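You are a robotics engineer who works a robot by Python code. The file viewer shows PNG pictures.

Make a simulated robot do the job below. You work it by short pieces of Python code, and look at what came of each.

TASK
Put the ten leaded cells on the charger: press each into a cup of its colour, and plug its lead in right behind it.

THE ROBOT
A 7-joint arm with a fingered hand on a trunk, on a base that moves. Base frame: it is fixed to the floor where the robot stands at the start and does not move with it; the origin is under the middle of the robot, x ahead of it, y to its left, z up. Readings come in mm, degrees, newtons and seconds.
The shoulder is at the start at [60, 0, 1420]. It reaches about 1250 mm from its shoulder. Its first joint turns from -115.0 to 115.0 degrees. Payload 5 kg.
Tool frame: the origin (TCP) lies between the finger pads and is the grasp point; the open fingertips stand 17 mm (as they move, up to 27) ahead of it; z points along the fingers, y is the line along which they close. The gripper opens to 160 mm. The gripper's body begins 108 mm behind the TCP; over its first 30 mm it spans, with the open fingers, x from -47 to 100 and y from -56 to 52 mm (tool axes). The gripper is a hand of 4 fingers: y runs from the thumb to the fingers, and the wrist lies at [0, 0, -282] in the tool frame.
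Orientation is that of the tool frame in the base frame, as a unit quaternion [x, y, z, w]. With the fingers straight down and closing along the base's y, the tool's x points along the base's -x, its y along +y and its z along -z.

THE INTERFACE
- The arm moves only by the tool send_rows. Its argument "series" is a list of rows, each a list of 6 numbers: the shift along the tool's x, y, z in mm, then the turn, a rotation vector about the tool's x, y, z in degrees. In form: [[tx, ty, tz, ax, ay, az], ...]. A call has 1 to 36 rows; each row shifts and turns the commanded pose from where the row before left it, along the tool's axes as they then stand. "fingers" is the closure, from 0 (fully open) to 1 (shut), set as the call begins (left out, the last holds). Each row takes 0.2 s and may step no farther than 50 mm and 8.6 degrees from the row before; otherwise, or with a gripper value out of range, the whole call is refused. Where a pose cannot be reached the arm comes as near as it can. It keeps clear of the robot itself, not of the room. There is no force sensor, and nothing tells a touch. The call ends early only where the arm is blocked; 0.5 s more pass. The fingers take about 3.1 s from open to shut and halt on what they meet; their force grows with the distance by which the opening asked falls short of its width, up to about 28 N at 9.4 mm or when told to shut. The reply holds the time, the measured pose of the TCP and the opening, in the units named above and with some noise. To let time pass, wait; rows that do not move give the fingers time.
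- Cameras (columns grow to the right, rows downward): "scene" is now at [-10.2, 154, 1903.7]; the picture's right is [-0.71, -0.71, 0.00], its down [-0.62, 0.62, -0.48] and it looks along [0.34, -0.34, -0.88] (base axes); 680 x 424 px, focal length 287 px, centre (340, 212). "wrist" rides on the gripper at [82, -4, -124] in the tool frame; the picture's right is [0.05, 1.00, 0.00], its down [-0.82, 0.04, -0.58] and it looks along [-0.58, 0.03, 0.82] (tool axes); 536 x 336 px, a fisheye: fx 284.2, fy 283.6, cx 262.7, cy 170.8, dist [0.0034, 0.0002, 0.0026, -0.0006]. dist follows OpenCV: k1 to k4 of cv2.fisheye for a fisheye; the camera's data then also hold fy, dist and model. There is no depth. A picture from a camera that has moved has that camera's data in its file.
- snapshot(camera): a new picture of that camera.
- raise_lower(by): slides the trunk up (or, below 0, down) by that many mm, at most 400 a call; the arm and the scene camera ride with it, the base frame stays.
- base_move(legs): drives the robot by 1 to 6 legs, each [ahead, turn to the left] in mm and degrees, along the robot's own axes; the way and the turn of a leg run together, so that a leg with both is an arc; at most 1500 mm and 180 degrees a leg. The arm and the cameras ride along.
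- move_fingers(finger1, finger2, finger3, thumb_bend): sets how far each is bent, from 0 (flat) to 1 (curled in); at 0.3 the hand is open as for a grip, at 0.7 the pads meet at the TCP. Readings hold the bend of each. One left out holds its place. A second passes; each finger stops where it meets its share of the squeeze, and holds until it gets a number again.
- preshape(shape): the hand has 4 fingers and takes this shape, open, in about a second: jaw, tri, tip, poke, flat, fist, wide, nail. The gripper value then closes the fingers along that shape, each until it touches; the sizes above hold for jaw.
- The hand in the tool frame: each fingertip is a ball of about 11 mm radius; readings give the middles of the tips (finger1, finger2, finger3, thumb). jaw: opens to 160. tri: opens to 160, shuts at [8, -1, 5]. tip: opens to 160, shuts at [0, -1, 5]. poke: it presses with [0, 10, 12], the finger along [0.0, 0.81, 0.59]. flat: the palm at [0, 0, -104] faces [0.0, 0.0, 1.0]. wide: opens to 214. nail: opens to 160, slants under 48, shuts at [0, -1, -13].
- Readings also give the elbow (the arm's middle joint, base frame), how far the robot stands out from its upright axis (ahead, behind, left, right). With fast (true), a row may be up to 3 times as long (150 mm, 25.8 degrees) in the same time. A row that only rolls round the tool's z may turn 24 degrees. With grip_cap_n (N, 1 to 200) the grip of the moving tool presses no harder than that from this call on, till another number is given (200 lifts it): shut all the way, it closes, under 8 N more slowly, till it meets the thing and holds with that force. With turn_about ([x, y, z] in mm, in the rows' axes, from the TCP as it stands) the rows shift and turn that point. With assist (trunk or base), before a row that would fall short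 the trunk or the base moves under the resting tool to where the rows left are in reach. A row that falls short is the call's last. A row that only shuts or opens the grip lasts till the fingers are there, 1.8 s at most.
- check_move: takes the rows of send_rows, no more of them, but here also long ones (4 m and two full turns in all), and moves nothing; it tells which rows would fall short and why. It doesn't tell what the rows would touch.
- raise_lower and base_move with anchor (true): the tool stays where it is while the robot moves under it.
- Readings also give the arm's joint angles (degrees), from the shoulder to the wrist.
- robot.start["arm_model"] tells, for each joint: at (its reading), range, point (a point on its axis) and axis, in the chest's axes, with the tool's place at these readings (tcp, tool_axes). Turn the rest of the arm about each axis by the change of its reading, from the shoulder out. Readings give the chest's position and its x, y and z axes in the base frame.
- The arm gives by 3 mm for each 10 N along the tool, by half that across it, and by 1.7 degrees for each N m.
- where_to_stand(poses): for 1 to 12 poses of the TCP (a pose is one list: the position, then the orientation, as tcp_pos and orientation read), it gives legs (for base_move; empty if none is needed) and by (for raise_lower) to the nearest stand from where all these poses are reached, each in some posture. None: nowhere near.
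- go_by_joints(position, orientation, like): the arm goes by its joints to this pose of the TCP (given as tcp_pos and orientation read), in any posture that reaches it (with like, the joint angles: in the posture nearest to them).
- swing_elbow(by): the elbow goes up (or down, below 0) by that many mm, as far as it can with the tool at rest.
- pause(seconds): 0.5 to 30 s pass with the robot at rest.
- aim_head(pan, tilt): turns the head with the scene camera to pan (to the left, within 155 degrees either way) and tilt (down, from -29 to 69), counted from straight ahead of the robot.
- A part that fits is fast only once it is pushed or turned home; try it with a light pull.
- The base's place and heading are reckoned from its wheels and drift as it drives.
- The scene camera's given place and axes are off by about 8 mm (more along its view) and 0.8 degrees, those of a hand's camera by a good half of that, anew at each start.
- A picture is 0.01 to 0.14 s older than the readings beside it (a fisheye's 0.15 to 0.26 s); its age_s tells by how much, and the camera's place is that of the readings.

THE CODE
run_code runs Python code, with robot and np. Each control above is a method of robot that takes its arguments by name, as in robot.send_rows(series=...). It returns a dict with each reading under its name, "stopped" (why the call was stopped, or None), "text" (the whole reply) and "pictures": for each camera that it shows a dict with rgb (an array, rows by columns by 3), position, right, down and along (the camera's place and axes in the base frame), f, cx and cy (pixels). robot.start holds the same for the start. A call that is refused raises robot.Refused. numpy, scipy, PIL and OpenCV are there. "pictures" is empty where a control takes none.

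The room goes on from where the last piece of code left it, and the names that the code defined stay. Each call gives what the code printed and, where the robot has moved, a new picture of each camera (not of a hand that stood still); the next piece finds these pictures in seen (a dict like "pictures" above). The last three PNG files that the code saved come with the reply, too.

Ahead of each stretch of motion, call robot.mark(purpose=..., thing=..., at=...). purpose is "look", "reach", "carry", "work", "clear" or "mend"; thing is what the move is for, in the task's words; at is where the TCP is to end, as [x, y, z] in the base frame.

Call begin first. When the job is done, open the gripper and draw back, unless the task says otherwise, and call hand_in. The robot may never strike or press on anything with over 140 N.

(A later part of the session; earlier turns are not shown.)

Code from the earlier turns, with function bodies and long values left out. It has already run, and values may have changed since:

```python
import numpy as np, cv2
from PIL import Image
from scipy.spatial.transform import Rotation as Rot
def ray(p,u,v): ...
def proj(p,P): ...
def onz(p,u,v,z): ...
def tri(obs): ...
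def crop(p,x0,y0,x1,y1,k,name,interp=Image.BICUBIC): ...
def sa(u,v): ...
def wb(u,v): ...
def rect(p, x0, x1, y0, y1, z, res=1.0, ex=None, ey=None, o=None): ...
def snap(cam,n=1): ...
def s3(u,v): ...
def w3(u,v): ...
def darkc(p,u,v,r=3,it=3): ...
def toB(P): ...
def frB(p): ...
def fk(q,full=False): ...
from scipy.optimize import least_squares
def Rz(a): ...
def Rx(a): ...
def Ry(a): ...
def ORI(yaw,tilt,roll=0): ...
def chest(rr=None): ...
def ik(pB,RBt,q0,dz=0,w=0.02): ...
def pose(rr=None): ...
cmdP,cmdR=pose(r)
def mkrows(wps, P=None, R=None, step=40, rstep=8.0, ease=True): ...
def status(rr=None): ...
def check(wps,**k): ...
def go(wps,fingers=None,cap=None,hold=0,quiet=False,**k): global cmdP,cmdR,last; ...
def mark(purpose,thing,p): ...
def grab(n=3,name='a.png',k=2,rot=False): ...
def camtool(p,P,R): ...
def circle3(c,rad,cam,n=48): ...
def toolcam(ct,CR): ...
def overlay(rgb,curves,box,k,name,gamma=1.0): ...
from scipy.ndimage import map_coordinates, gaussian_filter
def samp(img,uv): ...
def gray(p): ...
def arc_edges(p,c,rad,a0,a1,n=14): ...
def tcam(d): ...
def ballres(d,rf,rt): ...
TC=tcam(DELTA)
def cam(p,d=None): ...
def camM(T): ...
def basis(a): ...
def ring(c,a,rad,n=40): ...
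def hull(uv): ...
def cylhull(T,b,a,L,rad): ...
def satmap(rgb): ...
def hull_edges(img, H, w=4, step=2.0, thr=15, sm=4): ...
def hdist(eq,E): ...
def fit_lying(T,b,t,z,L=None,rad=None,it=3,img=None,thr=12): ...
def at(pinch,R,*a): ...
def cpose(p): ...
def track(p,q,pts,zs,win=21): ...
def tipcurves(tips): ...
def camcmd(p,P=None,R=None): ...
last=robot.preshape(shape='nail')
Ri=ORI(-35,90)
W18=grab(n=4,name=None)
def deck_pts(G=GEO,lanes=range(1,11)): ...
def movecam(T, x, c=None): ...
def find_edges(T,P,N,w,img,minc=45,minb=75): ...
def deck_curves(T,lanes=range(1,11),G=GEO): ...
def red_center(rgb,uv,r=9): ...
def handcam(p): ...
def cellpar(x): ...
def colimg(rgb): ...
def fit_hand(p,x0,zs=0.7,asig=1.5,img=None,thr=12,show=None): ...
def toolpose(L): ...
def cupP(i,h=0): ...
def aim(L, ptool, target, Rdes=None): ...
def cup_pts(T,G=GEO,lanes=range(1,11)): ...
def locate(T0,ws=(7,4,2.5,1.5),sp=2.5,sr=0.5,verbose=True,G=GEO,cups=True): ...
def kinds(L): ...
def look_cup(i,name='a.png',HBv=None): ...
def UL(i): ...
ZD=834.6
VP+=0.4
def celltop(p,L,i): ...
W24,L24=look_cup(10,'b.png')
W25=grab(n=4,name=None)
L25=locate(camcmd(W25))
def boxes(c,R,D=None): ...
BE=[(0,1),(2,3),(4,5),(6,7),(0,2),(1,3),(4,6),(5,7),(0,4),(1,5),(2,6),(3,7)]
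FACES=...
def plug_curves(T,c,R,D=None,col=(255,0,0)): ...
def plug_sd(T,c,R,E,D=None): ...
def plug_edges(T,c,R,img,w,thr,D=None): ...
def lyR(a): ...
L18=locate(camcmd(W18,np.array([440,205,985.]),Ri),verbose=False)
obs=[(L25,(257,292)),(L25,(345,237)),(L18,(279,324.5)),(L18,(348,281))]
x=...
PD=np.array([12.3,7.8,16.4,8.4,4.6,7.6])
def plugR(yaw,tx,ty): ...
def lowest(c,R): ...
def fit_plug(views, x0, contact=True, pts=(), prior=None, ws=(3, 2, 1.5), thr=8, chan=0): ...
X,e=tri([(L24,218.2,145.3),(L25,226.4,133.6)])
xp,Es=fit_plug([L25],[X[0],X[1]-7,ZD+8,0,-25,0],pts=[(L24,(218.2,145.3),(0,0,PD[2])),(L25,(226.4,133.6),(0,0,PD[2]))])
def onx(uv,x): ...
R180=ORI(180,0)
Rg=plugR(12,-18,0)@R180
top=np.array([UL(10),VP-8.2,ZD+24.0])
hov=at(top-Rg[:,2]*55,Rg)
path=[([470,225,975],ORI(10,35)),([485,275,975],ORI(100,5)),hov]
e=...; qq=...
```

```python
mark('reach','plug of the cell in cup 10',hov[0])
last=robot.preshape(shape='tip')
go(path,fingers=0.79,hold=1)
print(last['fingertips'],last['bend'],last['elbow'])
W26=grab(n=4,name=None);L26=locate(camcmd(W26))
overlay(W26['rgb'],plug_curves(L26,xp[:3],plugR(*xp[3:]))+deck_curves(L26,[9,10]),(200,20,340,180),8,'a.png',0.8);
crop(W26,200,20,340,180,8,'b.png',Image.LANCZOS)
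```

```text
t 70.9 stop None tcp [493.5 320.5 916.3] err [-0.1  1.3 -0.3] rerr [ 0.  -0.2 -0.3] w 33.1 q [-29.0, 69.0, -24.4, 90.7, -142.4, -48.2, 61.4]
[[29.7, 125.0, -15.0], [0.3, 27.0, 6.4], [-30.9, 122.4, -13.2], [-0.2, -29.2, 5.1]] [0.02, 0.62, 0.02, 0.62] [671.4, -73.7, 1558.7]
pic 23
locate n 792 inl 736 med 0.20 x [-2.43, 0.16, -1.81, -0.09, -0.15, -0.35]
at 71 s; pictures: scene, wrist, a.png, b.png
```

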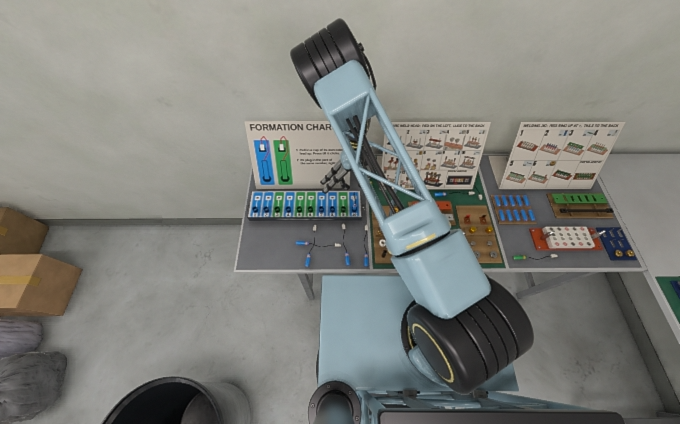

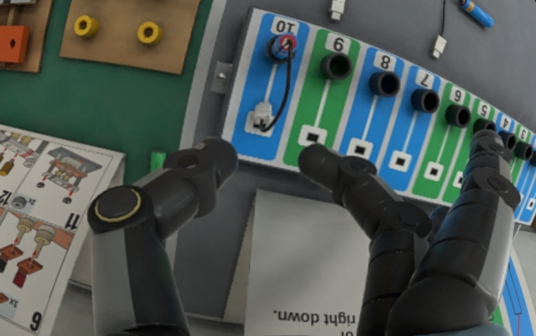

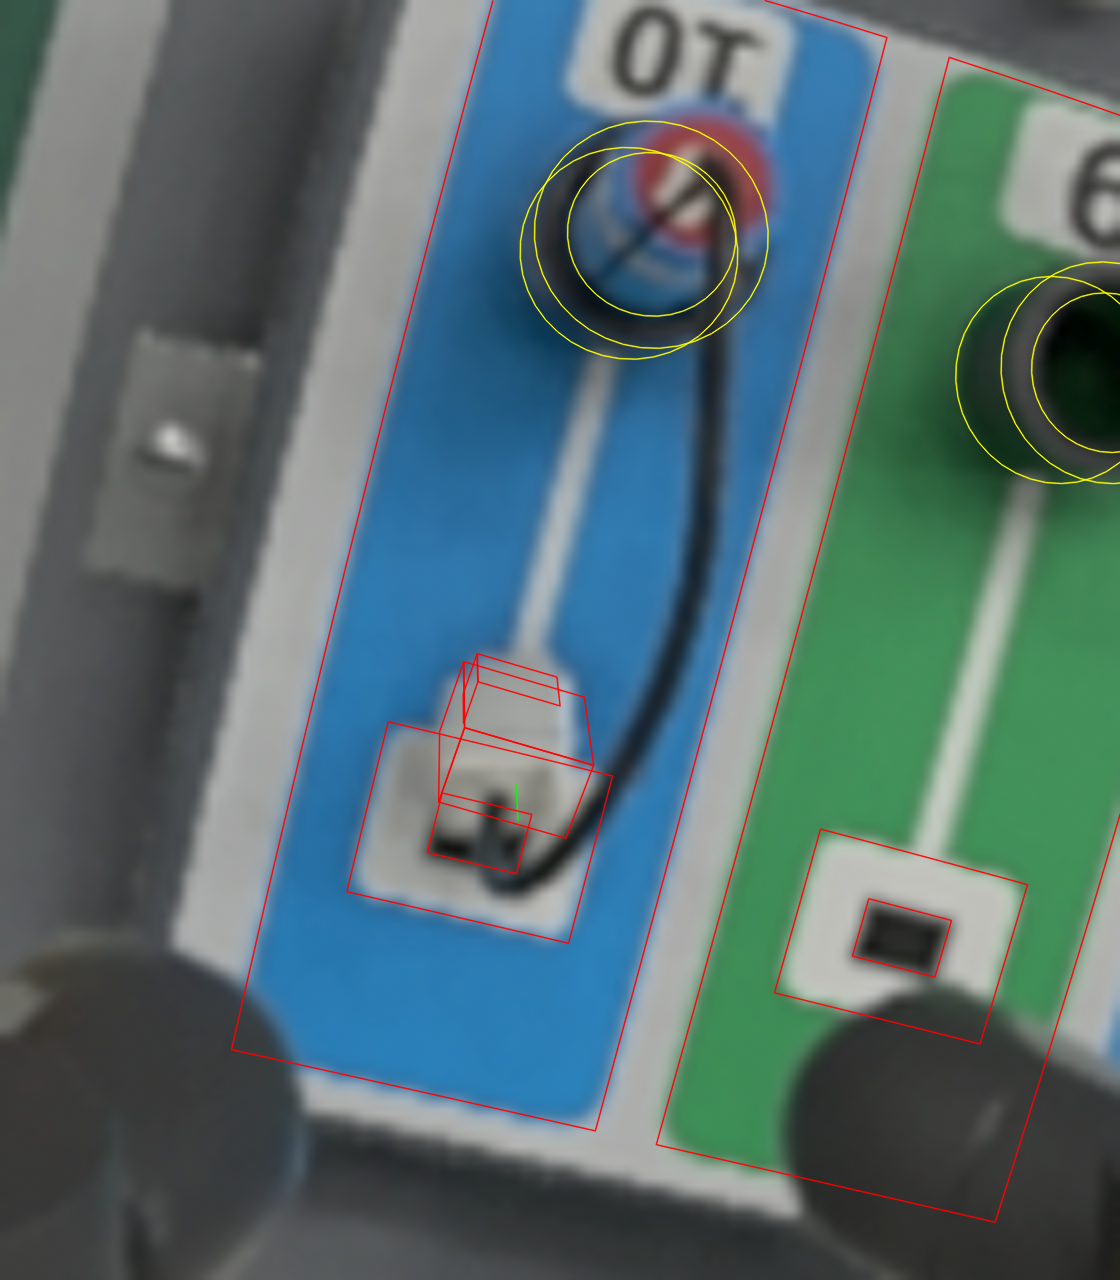

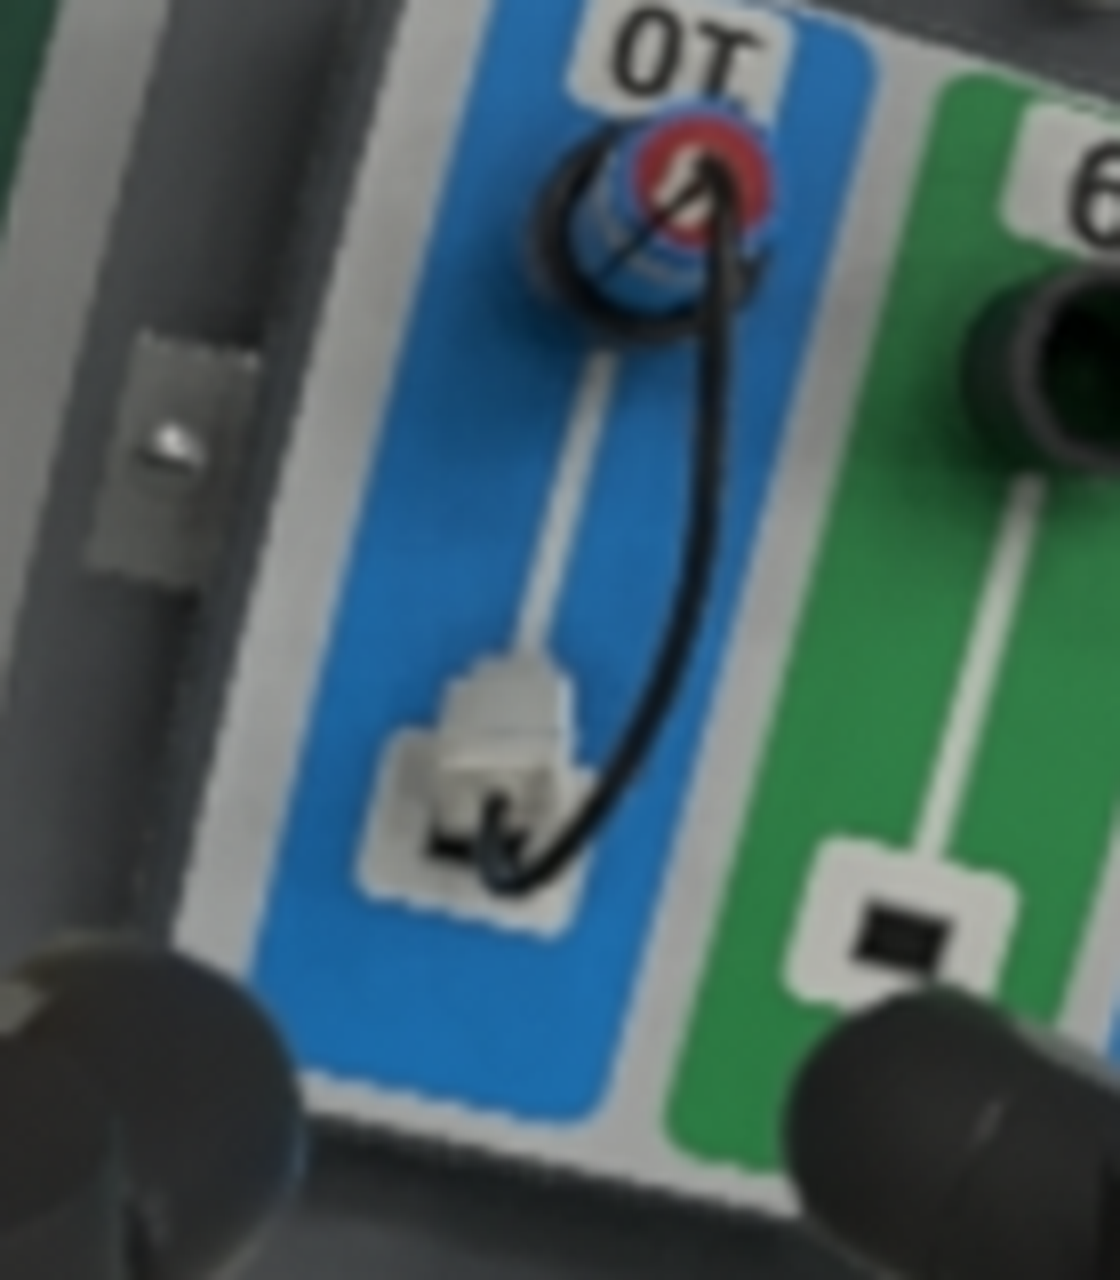

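```python
def plug_model_pts(T,c,R,ds=0.5):
    # visible edge points of the two boxes: local point, local tangent, silhouette flag
    out=[];Bs=boxes(np.zeros(3),np.eye(3));cl=R.T@(T['position']-c)
    eqb=hull(proj(T,c+Bs[0]@R.T))[1]
    for bi,B in enumerate(Bs):
        cen=B.mean(0);vis=[(B[list(f)].mean(0)-cen)@(cl-B[list(f)].mean(0))>0 for f,n in FACES]
        for a,b in BE:
            nv=sum(v for (f,n),v in zip(FACES,vis) if a in f and b in f)
            if nv==0: continue
            if bi==1 and B[a,2]==0 and B[b,2]==0: continue
            l=np.linalg.norm(B[b]-B[a]);t=(B[b]-B[a])/l
            for s_ in np.arange(1.0,l-.99,ds): out.append((B[a]+t*s_,t,nv==1,bi))
    P=np.array([o[0] for o in out]);Tn=np.array([o[1] for o in out]);sil=np.array([o[2] for o in out]);bi=np.array([o[3] for o in out])
    if cl[2]>0: keep=~((bi==1)&(hdist(eqb,proj(T,c+P@R.T))<.7))
    else: keep=np.ones(len(P),bool)
    return P[keep],Tn[keep],sil[keep]
def tips_occ(T,uv,margin=1.2):
    # pixels covered by the pinching fingers (T must carry 'tips')
    if T.get('tips') is None: return np.zeros(len(uv),bool)
    D=np.array([ray(TC,*e)[1] for e in uv]);o=TC['position'];occ=np.zeros(len(uv),bool)
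    for t,rr,dv in((T['tips'][1],10.5,[0,19,-18]),(T['tips'][3],12.2,[0,-13,-23])):
        for s_ in np.linspace(0,1,4): occ|=np.linalg.norm(np.cross(np.array(t)+s_*np.array(dv)-o,D),axis=1)<rr+margin
    return occ
def plug_meas(T,c,R,w,thr):
    P,Tn,sil=plug_model_pts(T,c,R);uv=proj(T,c+P@R.T);tt=proj(T,c+(P+.2*Tn)@R.T)-uv;ln=np.linalg.norm(tt,axis=1);tt/=ln[:,None]
    n=np.c_[tt[:,1],-tt[:,0]];cen=proj(T,c+R[:,2]*4);n*=np.sign(np.sum(n*(uv-cen),1))[:,None]
    s_=np.arange(-w-1,w+1.01,.1);f=T['rgb'].astype(float);q=uv[:,None,:]+s_[None,:,None]*n[:,None,:]
    Vr=samp(f[...,0],q);Vg=samp(f.mean(2),q)
    dr=-gaussian_filter(np.gradient(Vr,.1,axis=1),(0,4));dg=np.abs(gaussian_filter(np.gradient(Vg,.1,axis=1),(0,4)))
    dv=np.where(sil[:,None],np.maximum(dr,dg*.7),dg);dv[:,:10]=0;dv[:,-10:]=0
    k=dv.argmax(1);ii=np.arange(len(P));st=dv[ii,k]
    ok=(st>np.where(sil,thr,thr*.5))&(k>10)&(k<len(s_)-11)
    inner=Vg[ii,np.maximum(k-12,0)];outer=Vg[ii,np.minimum(k+12,len(s_)-1)];ref=np.percentile(Vg[:,10],75)
    ok&=(inner>.55*ref)&(sil|(outer>.55*ref))
    E=uv+s_[k][:,None]*n;ok&=~tips_occ(T,E)
    if T.get('occ') is not None: ok&=~T['occ'](E)
    wt=np.sqrt(np.clip(ln/.2*.5,.1,1))
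    return P[ok],E[ok],n[ok],wt[ok]
def fit_plug(views,x0,contact=True,pts=(),prior=None,ws=(3,2,1.5,1.2),thr=7,Rb=np.eye(3)):
    x=np.array(x0,float)
    for w in ws:
        Ms=[plug_meas(T,x[:3],Rb@plugR(*x[3:]),w,thr) for T in views]
        def f(x):
            R=Rb@plugR(*x[3:]);r_=[np.sum((proj(T,x[:3]+M[0]@R.T)-M[1])*M[2],1)*M[3]/.5 for T,M in zip(views,Ms)]
            for T,uv,l in pts: r_+=[(proj(T,x[:3]+R@np.array(l))-uv)/.5]*4
            if contact: r_.append([(lowest(x[:3],R)-ZD)/.2]*12)
            if prior is not None: r_+=[(x-prior[0])/prior[1]]*2
            return np.concatenate(r_)
        o=least_squares(f,x,loss='soft_l1',f_scale=.7);x=o.x
    print('plug',np.round(x,1).tolist(),'n',[len(M[0]) for M in Ms],'med %.2f'%(np.median(abs(o.fun))*.5))
    return x,Ms
def show_plug(views,x,Ms=None,name='a.png',hw=22,k=16,Rb=np.eye(3)):
    ims=[]
    for i,T in enumerate(views):
        u,v=proj(T,x[:3]+Rb@plugR(*x[3:])[:,2]*4).astype(int);box=(u-hw,v-hw,u+hw,v+hw)
        ims.append(np.vstack([overlay(T['rgb'],[],box,k,None,.9),overlay(T['rgb'],plug_curves(T,x[:3],Rb@plugR(*x[3:]))+([(e,(255,255,0)) for e in Ms[i][1][::2]] if Ms else []),box,k,None,.9)]))
    Image.fromarray(np.hstack(ims)).save(name)
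L26['tips']=W26['tips'];TOP=(0,0,PD[2])
pts=[(L24,(218.2,145.3),TOP),(L26,(200+497/8-.5,20+800/8-.5),TOP)]
print(tri([(L24,218.2,145.3),(L26,261.6,119.5)]))
xp,Ms=fit_plug([L25,L26],[495,296,843,15,-18,0],pts=pts);print(xp[:3]-[UL(10),VP,ZD])
show_plug([L25,L26],xp,Ms)
```

```text
(array([495.4, 302.3, 858.5]), [0.2, 0.2])
plug [494.7, 294.9, 843.1, 21.1, -26.3, 0.2] n [140, 157] med 0.26
[  0.7 -13.7   8.5]
at 71 s; pictures: a.png
```

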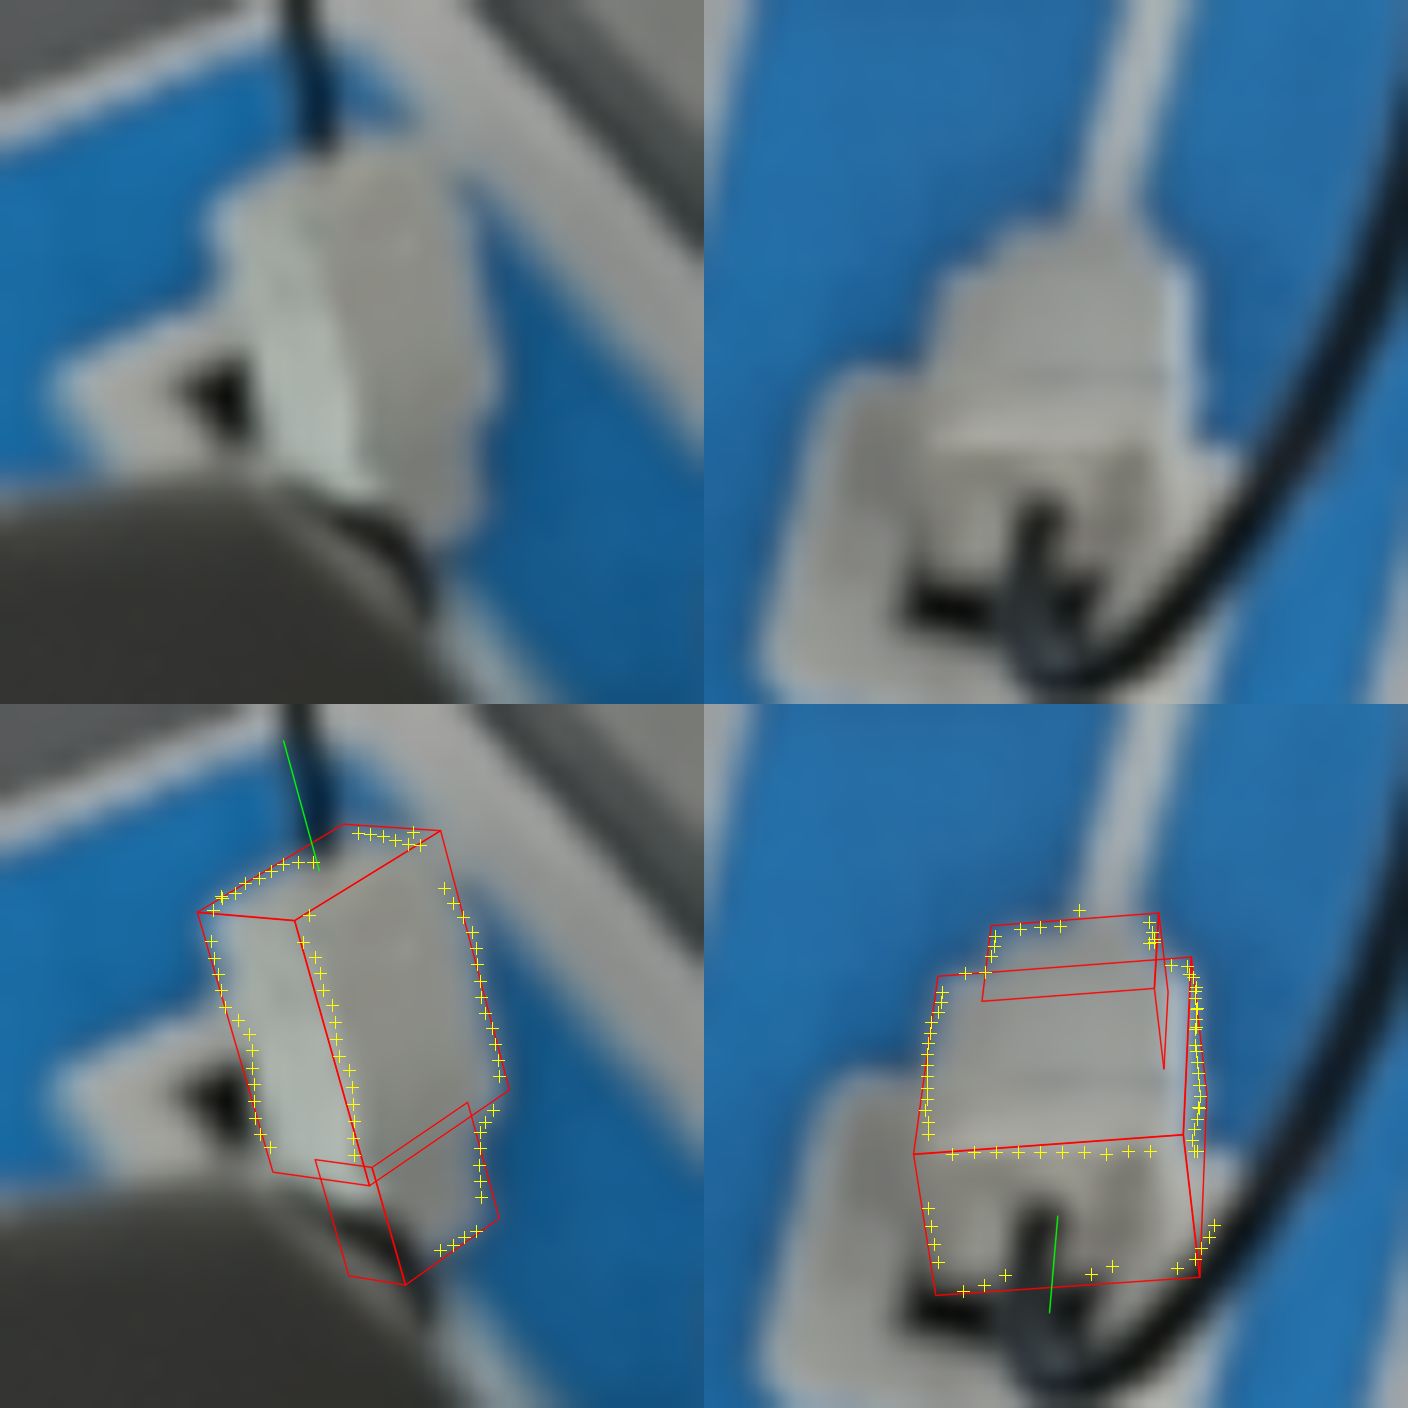

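```python
PD=np.array([11.8,7.6,16.0,8.2,4.6,7.6]);TOP=(0,0,PD[2])
pts=[(L24,(218.2,145.3),TOP),(L26,(261.6,119.5),TOP)]
xp,Ms=fit_plug([L25,L26],xp,pts=pts)
def aimR(L,Rtrue):
    P,R=toolpose(L);return cmdR@R.T@Rtrue
Rg=plugR(*xp[3:])@R180;SH=np.array([0,-0.5,20.0])
w=aim(L26,SH+[0,0,14],xp[:3],Rg);mark('reach','plug of the cell in cup 10',w[0]+14*Rg[:,2])
go([w+(10,)],fingers=0.855,hold=2)
print(last['fingertips'],last['bend'])
def look(n=3):
    p=grab(n=n,name=None);L=locate(camcmd(p));L['tips']=p['tips'];return p,L
W27,L27=look()
xq,Ms=fit_plug([L25,L26,L27],xp,pts=pts);P,R=toolpose(L27);print('shoulder in tool',R.T@(xq[:3]-P))
show_plug([L26,L27],xq,Ms[1:],hw=26,k=14)
```

```text
plug [494.6, 294.9, 843.1, 20.6, -27.7, 1.7] n [141, 141] med 0.20
t 72.6 stop None tcp [497.5 310.3 875.2] err [-0.1 -0.1  0.1] rerr [ 0.1 -0.2 -0. ] w 22.6 q [-26.5, 76.8, -24.6, 81.1, -142.6, -59.5, 53.5]
[[29.7, 125.0, -15.0], [0.3, 22.0, 6.0], [-30.2, 121.2, -11.6], [0.2, -24.2, 4.5]] [0.01, 0.64, 0.03, 0.64]
pic 24
locate n 475 inl 413 med 0.21 x [-2.06, -2.17, -0.88, -0.02, -0.16, -0.46]
plug [494.8, 295.1, 843.0, 19.2, -27.1, 1.7] n [139, 141, 147] med 0.22
shoulder in tool [-2.5 -1.3 33.7]
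at 73 s; pictures: scene, wrist, a.png
```

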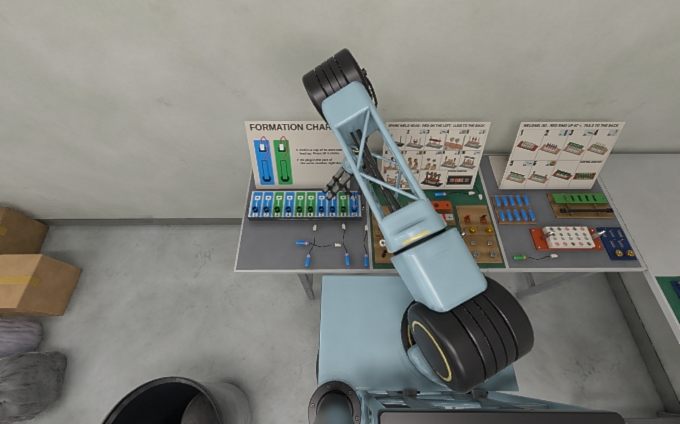

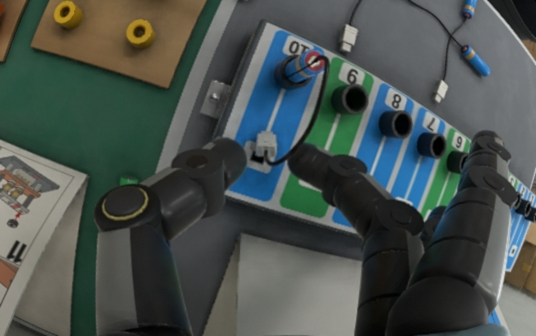

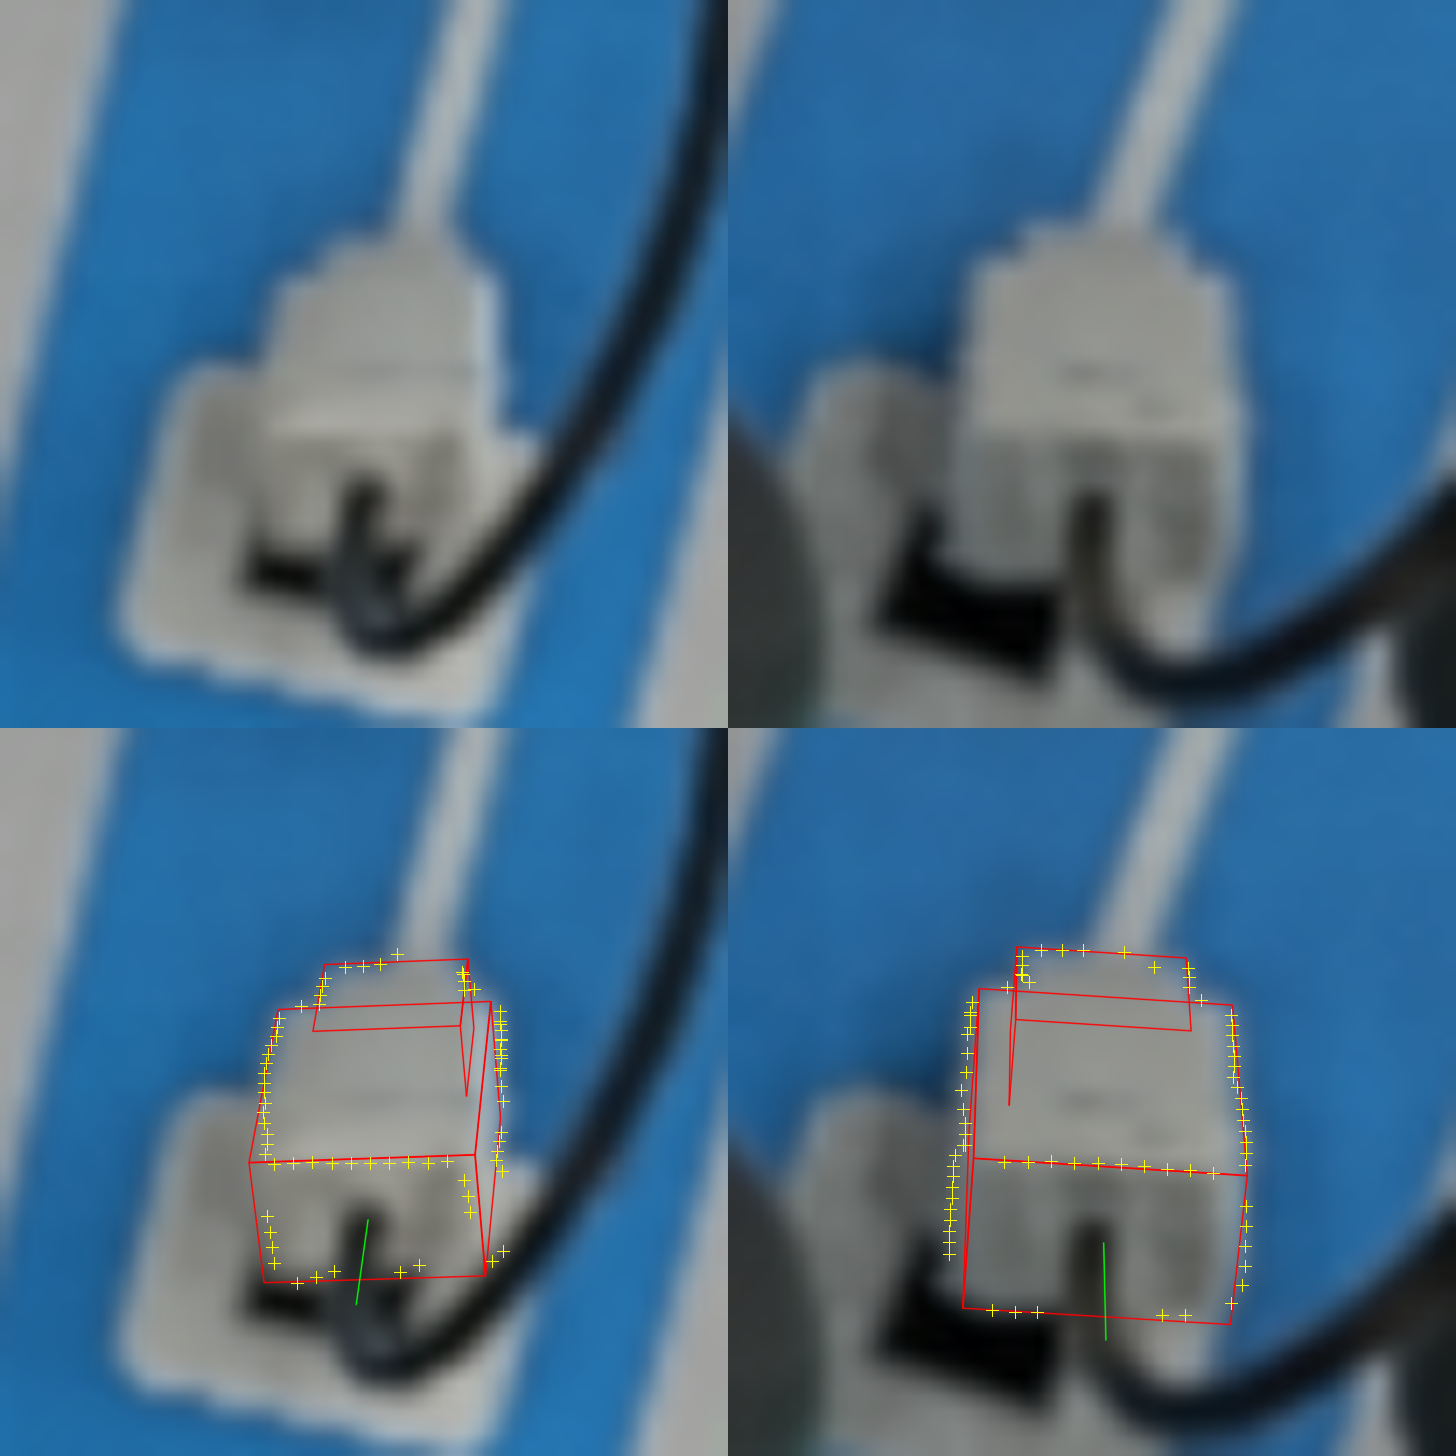

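```python
xq,Ms=fit_plug([L27],xq,prior=(xq,np.array([1,1,.5,3,2,2])))
w=aim(L27,SH,xq[:3],cmdR)
go([w+(6,)],hold=1)
W28,L28=look()
xq2,Ms=fit_plug([L28],xq,prior=(xq,np.array([1,1,.5,3,2,2])));P,R=toolpose(L28);print('shoulder in tool',R.T@(xq2[:3]-P),'tips',W28['tips'])
overlay(W28['rgb'],plug_curves(L28,xq2[:3],plugR(*xq2[3:]))+tipcurves(W28['tips']),(200,110,340,200),10,'a.png',0.7);
```

```text
plug [495.0, 295.2, 843.0, 17.8, -26.6, 1.4] n [146] med 0.16
t 73.7 stop None tcp [496.8 305.8 861. ] err [-0.4 -0.7 -0.7] rerr [ 0.1 -0.2 -0.2] w 22.6 q [-26.5, 78.0, -24.4, 80.7, -142.1, -58.8, 53.3]
pic 25
locate n 475 inl 404 med 0.22 x [-2.06, -2.44, -0.58, -0.11, -0.16, -0.42]
plug [494.9, 295.1, 843.0, 17.2, -26.4, 1.8] n [141] med 0.14
shoulder in tool [-0.4 -0.5 20.2] tips [[29.7, 125.0, -15.0], [0.3, 22.0, 6.0], [-29.8, 124.9, -14.9], [0.2, -24.2, 4.5]]
at 74 s; pictures: scene, wrist, a.png
```

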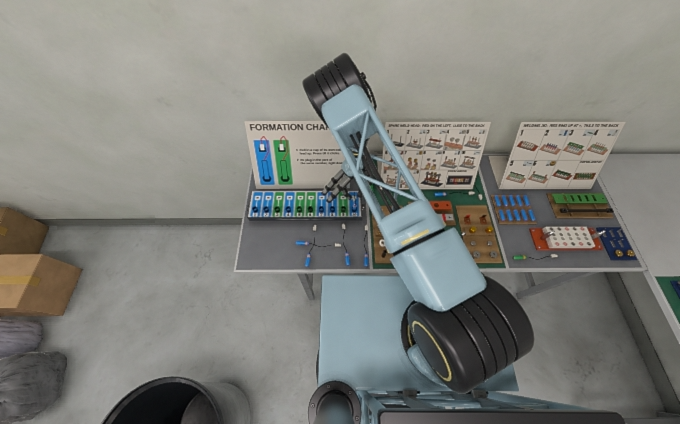

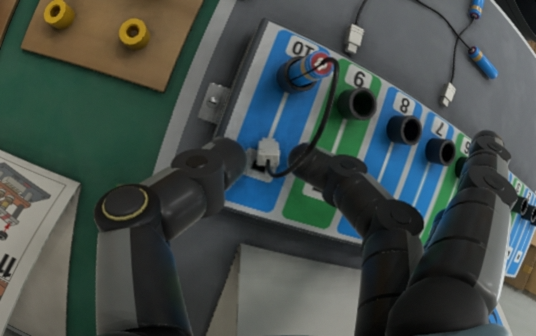

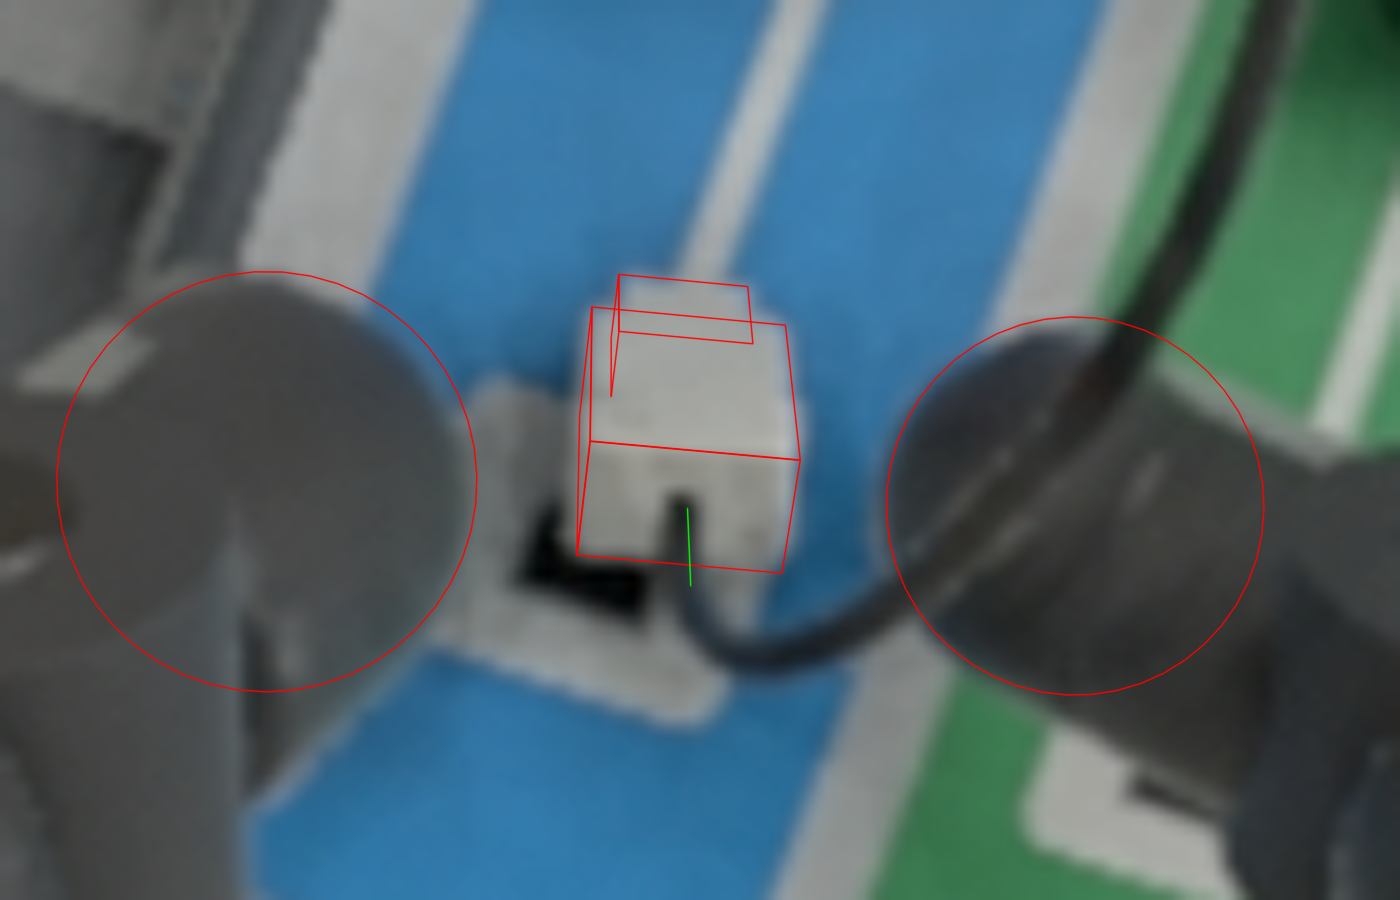

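```python
go([(cmdP+cmdR@[-1.3,0,1.6],cmdR)],fingers=1.0,cap=6,hold=7)
print(last['fingertips'],last['bend'])
W29,L29=look()
xq3,Ms=fit_plug([L29],xq2,prior=(xq2,np.array([2,2,.5,6,4,4])));P,R=toolpose(L29);print('shoulder in tool',R.T@(xq3[:3]-P),Rot.from_matrix(R.T@plugR(*xq3[3:])@R180).as_rotvec(degrees=True))
overlay(W29['rgb'],plug_curves(L29,xq3[:3],plugR(*xq3[3:]))+tipcurves(W29['tips']),(220,120,320,190),14,'a.png',0.7);
```

```text
t 75.7 stop None tcp [496.1 305.2 859.7] err [-0.7 -1.6 -0. ] rerr [ 0.1 -0.2 -0.2] w 7.7 q [-26.5, 78.2, -24.3, 80.5, -142.1, -58.8, 53.3]
[[29.7, 100.6, 1.5], [0.2, 13.5, 6.4], [-29.8, 101.2, 1.6], [0.1, -16.3, 3.7]] [0.22, 0.69, 0.21, 0.67]
pic 26
locate n 473 inl 411 med 0.20 x [-2.1, -2.09, -0.65, -0.13, -0.15, -0.39]
plug [496.0, 295.7, 843.1, 21.7, -27.4, 1.3] n [58] med 0.11
shoulder in tool [ 1.2 -1.6 18.3] [ 0.6 -0.2 -1.4]
at 76 s; pictures: scene, wrist, a.png
```

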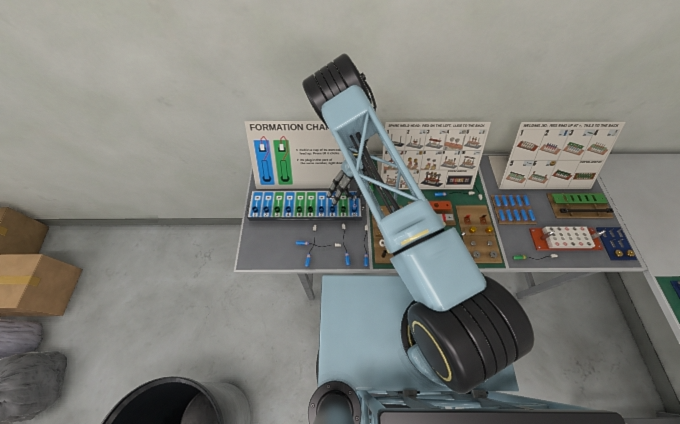

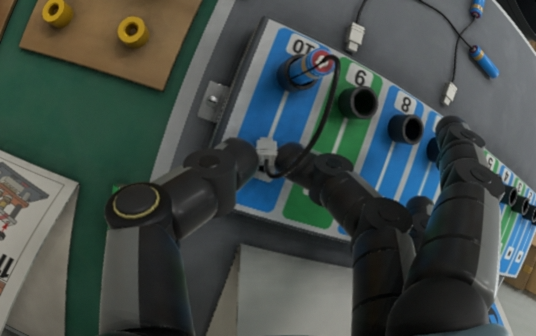

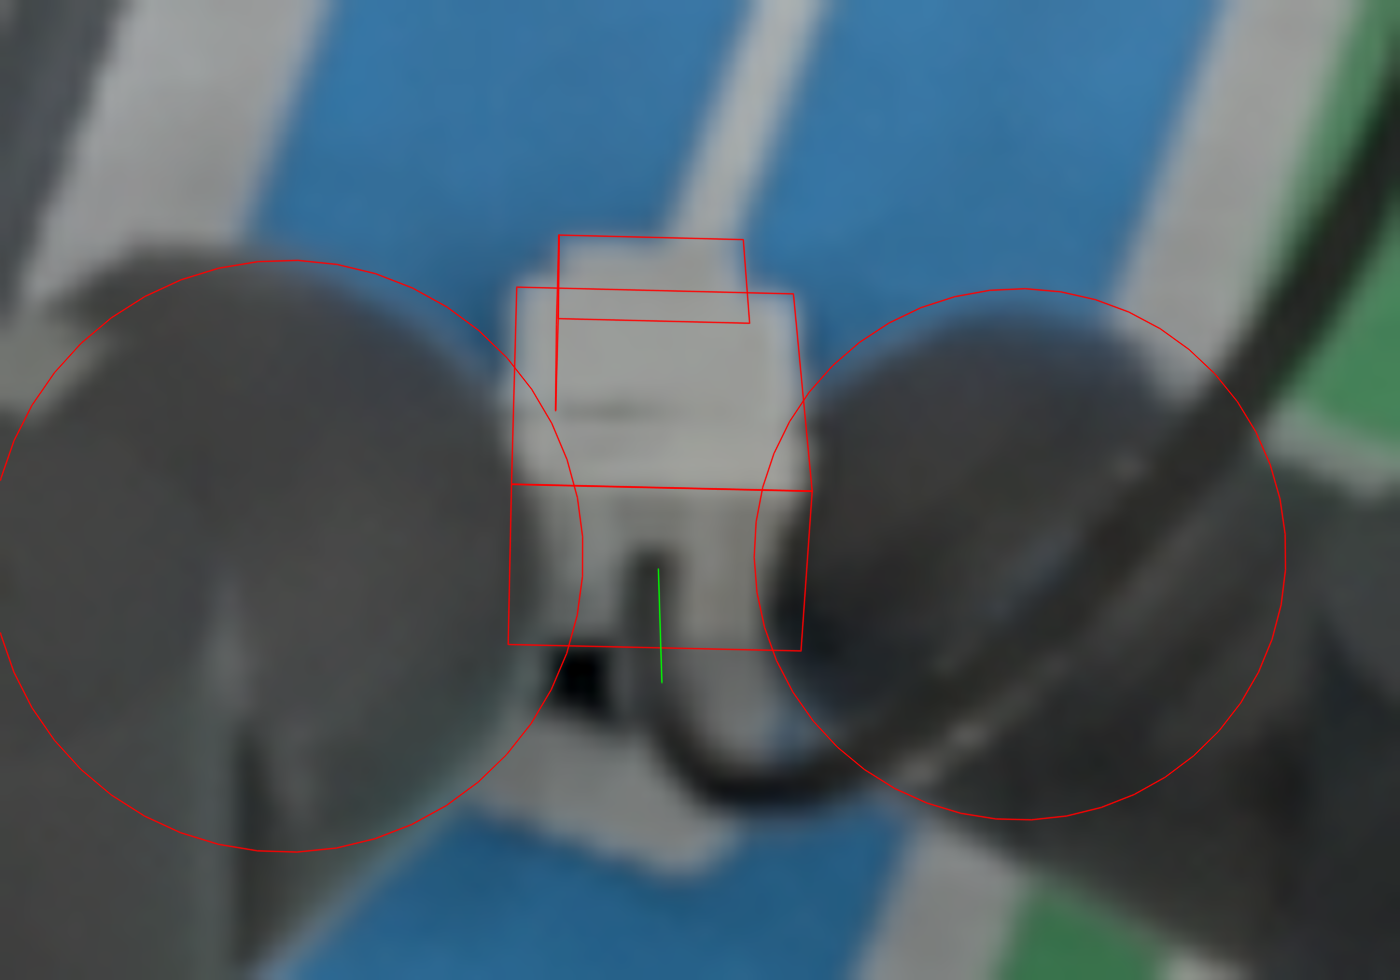

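```python
def portP(i,h=0): return np.array([UL(i),VP,ZD+h])
def inhand(L,x):
    P,R=toolpose(L);return R.T@(x[:3]-P),R.T@plugR(*x[3:])
def plugx(L,hs,hR):
    P,R=toolpose(L);c=P+R@hs;M=R@hR
    z=M[:,2];ax=np.cross([0,0,1.],z);n=np.linalg.norm(ax);rv=ax/max(n,1e-9)*np.arcsin(n)
    Z=Rot.from_rotvec(rv).as_matrix().T@M
    return np.r_[c,np.degrees(np.arctan2(Z[1,0],Z[0,0])),np.degrees(rv[:2])]
hs,hR=inhand(L29,xq3);nose=hs-hR[:,2]*PD[5]
Rins=aimR(L29,hR.T)
w=aim(L29,nose,portP(10,3.5),Rins);mark('carry','plug of the cell in cup 10',w[0])
go([(cmdP+[0,0,5],cmdR,5),w+(6,)],rstep=5,hold=1)
W30,L30=look()
x0=plugx(L30,hs,hR);print('predicted',x0-np.r_[portP(10),0,0,0])
xq4,Ms=fit_plug([L30],x0,contact=False,prior=(x0,np.array([1,1,.5,4,3,3])));print(xq4-np.r_[portP(10),0,0,0],W30['tips'])
Image.fromarray(np.vstack([overlay(W30['rgb'],c,(220,120,320,180),14,None,0.7) for c in([],plug_curves(L30,xq4[:3],plugR(*xq4[3:]))+[(c,(255,255,0)) for c in deck_curves(L30,[10])[:2]])])).save('a.png')
```

```text
t 77.9 stop None tcp [495.3 310.8 864.7] err [ 0.5 -1.2  0. ] rerr [-0.1  0.1  0.1] w 7.7 q [-27.0, 67.0, -17.4, 103.8, -119.8, -19.4, 51.2]
pic 27
locate n 570 inl 522 med 0.20 x [-0.98, -1.45, -0.06, 0.06, 0.26, -0.12]
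predicted [ 1.1  0.7 11.7  0.3  0.2  0.4]
plug [495.0, 309.4, 846.2, 0.4, 0.1, 0.5] n [57] med 0.11
[ 1.   0.8 11.6  0.4  0.1  0.5] [[30.3, 97.2, 3.1], [0.2, 13.5, 6.4], [-29.5, 97.5, 3.8], [0.1, -16.3, 3.7]]
at 78 s; pictures: scene, wrist, a.png
```

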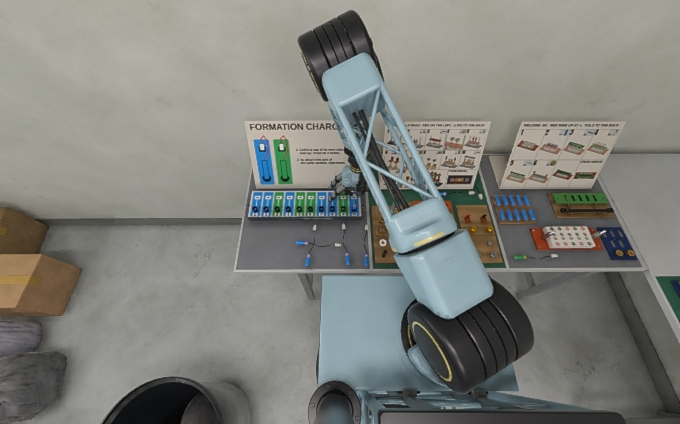

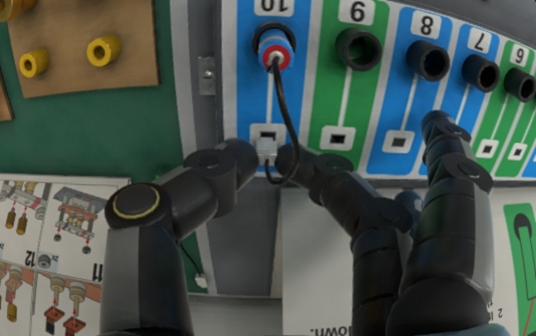

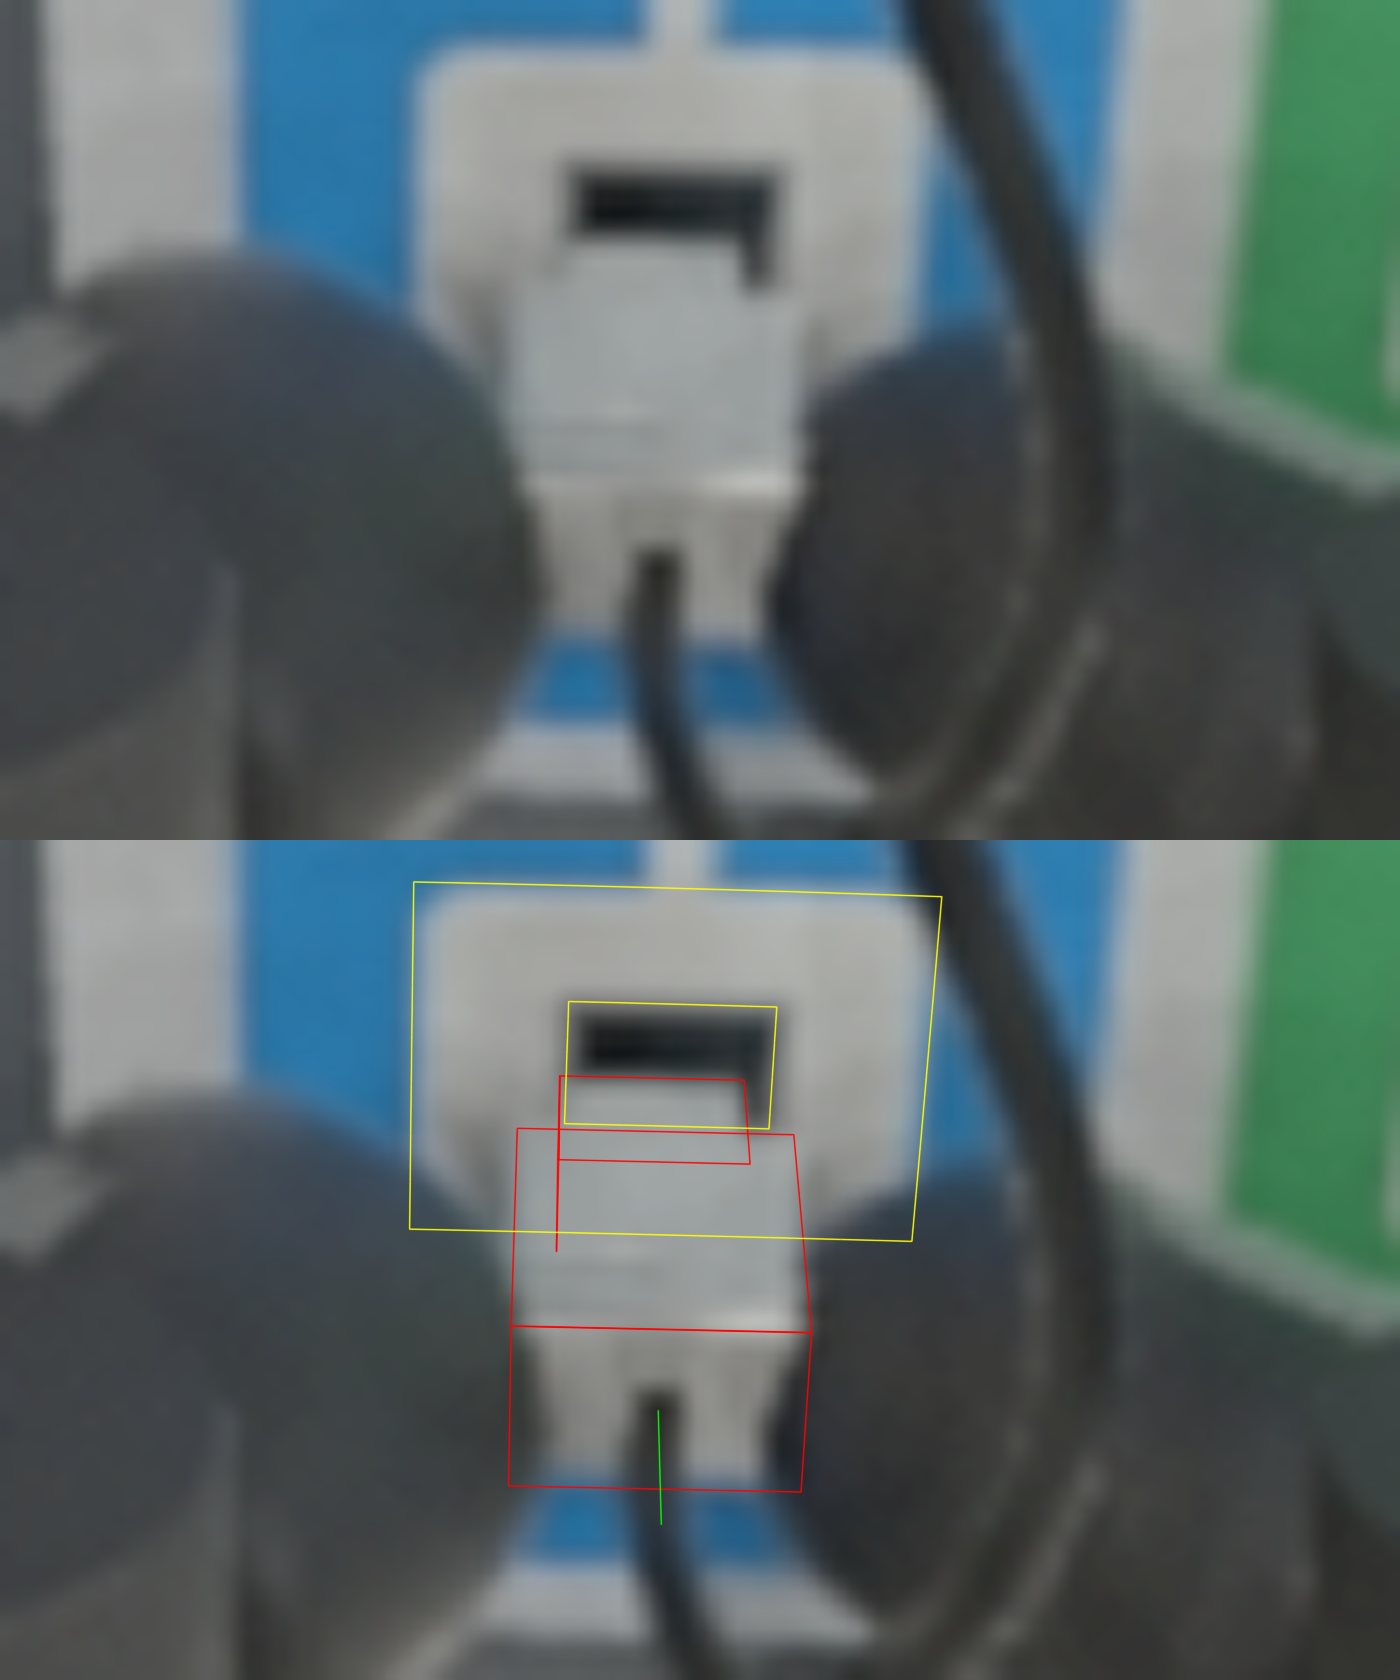

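```python
def look_port(i,name='a.png',fit=True):
    global hs,hR,nose
    p,L=look();x0=plugx(L,hs,hR)
    xq,Ms=fit_plug([L],x0,contact=False,prior=(x0,np.array([1,1,.3,4,3,3]))) if fit else (x0,None)
    print('pred',x0-np.r_[portP(i),0,0,0],'fit',xq-np.r_[portP(i),0,0,0],'tool h',toolpose(L)[0][2]-ZD,p['tips'][1],p['tips'][3])
    if name: Image.fromarray(np.hstack([overlay(p['rgb'],c,(240,122,296,178),12,None,0.7) for c in([],plug_curves(L,xq[:3],plugR(*xq[3:]))+[(c,(255,255,0)) for c in deck_curves(L,[i])[:2]])])).save(name)
    return p,L,xq
hs,hR=inhand(L30,xq4);nose=hs-hR[:,2]*PD[5]
w1=aim(L30,nose,portP(10,1.5));w2=aim(L30,nose,portP(10,-3.5))
mark('work','plug of the cell in cup 10',w2[0]-[0,0,4])
go([w1+(2.5,),w2+(2.5,)],hold=1)
W31,L31,xq=look_port(10)
```

```text
t 79.4 stop None tcp [494.7 310.3 858.4] err [ 0.9 -0.9  1.2] rerr [-0.1  0.1  0.3] w 6.7 q [-26.9, 67.7, -17.2, 103.3, -119.5, -19.2, 51.0]
pic 28
locate n 544 inl 504 med 0.20 x [-2.08, -0.56, 0.51, -0.02, 0.35, 0.04]
plug [492.1, 308.4, 839.2, -1.7, 4.9, -3.4] n [42] med 0.09
pred [-1.1  0.8  4.7  0.6 -0.   0.6] fit [-1.9 -0.2  4.6 -1.7  4.9 -3.4] tool h 23.12507886429853 [0.4, 9.7, 5.9] [0.2, -15.5, 2.8]
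at 79 s; pictures: scene, wrist, a.png
```

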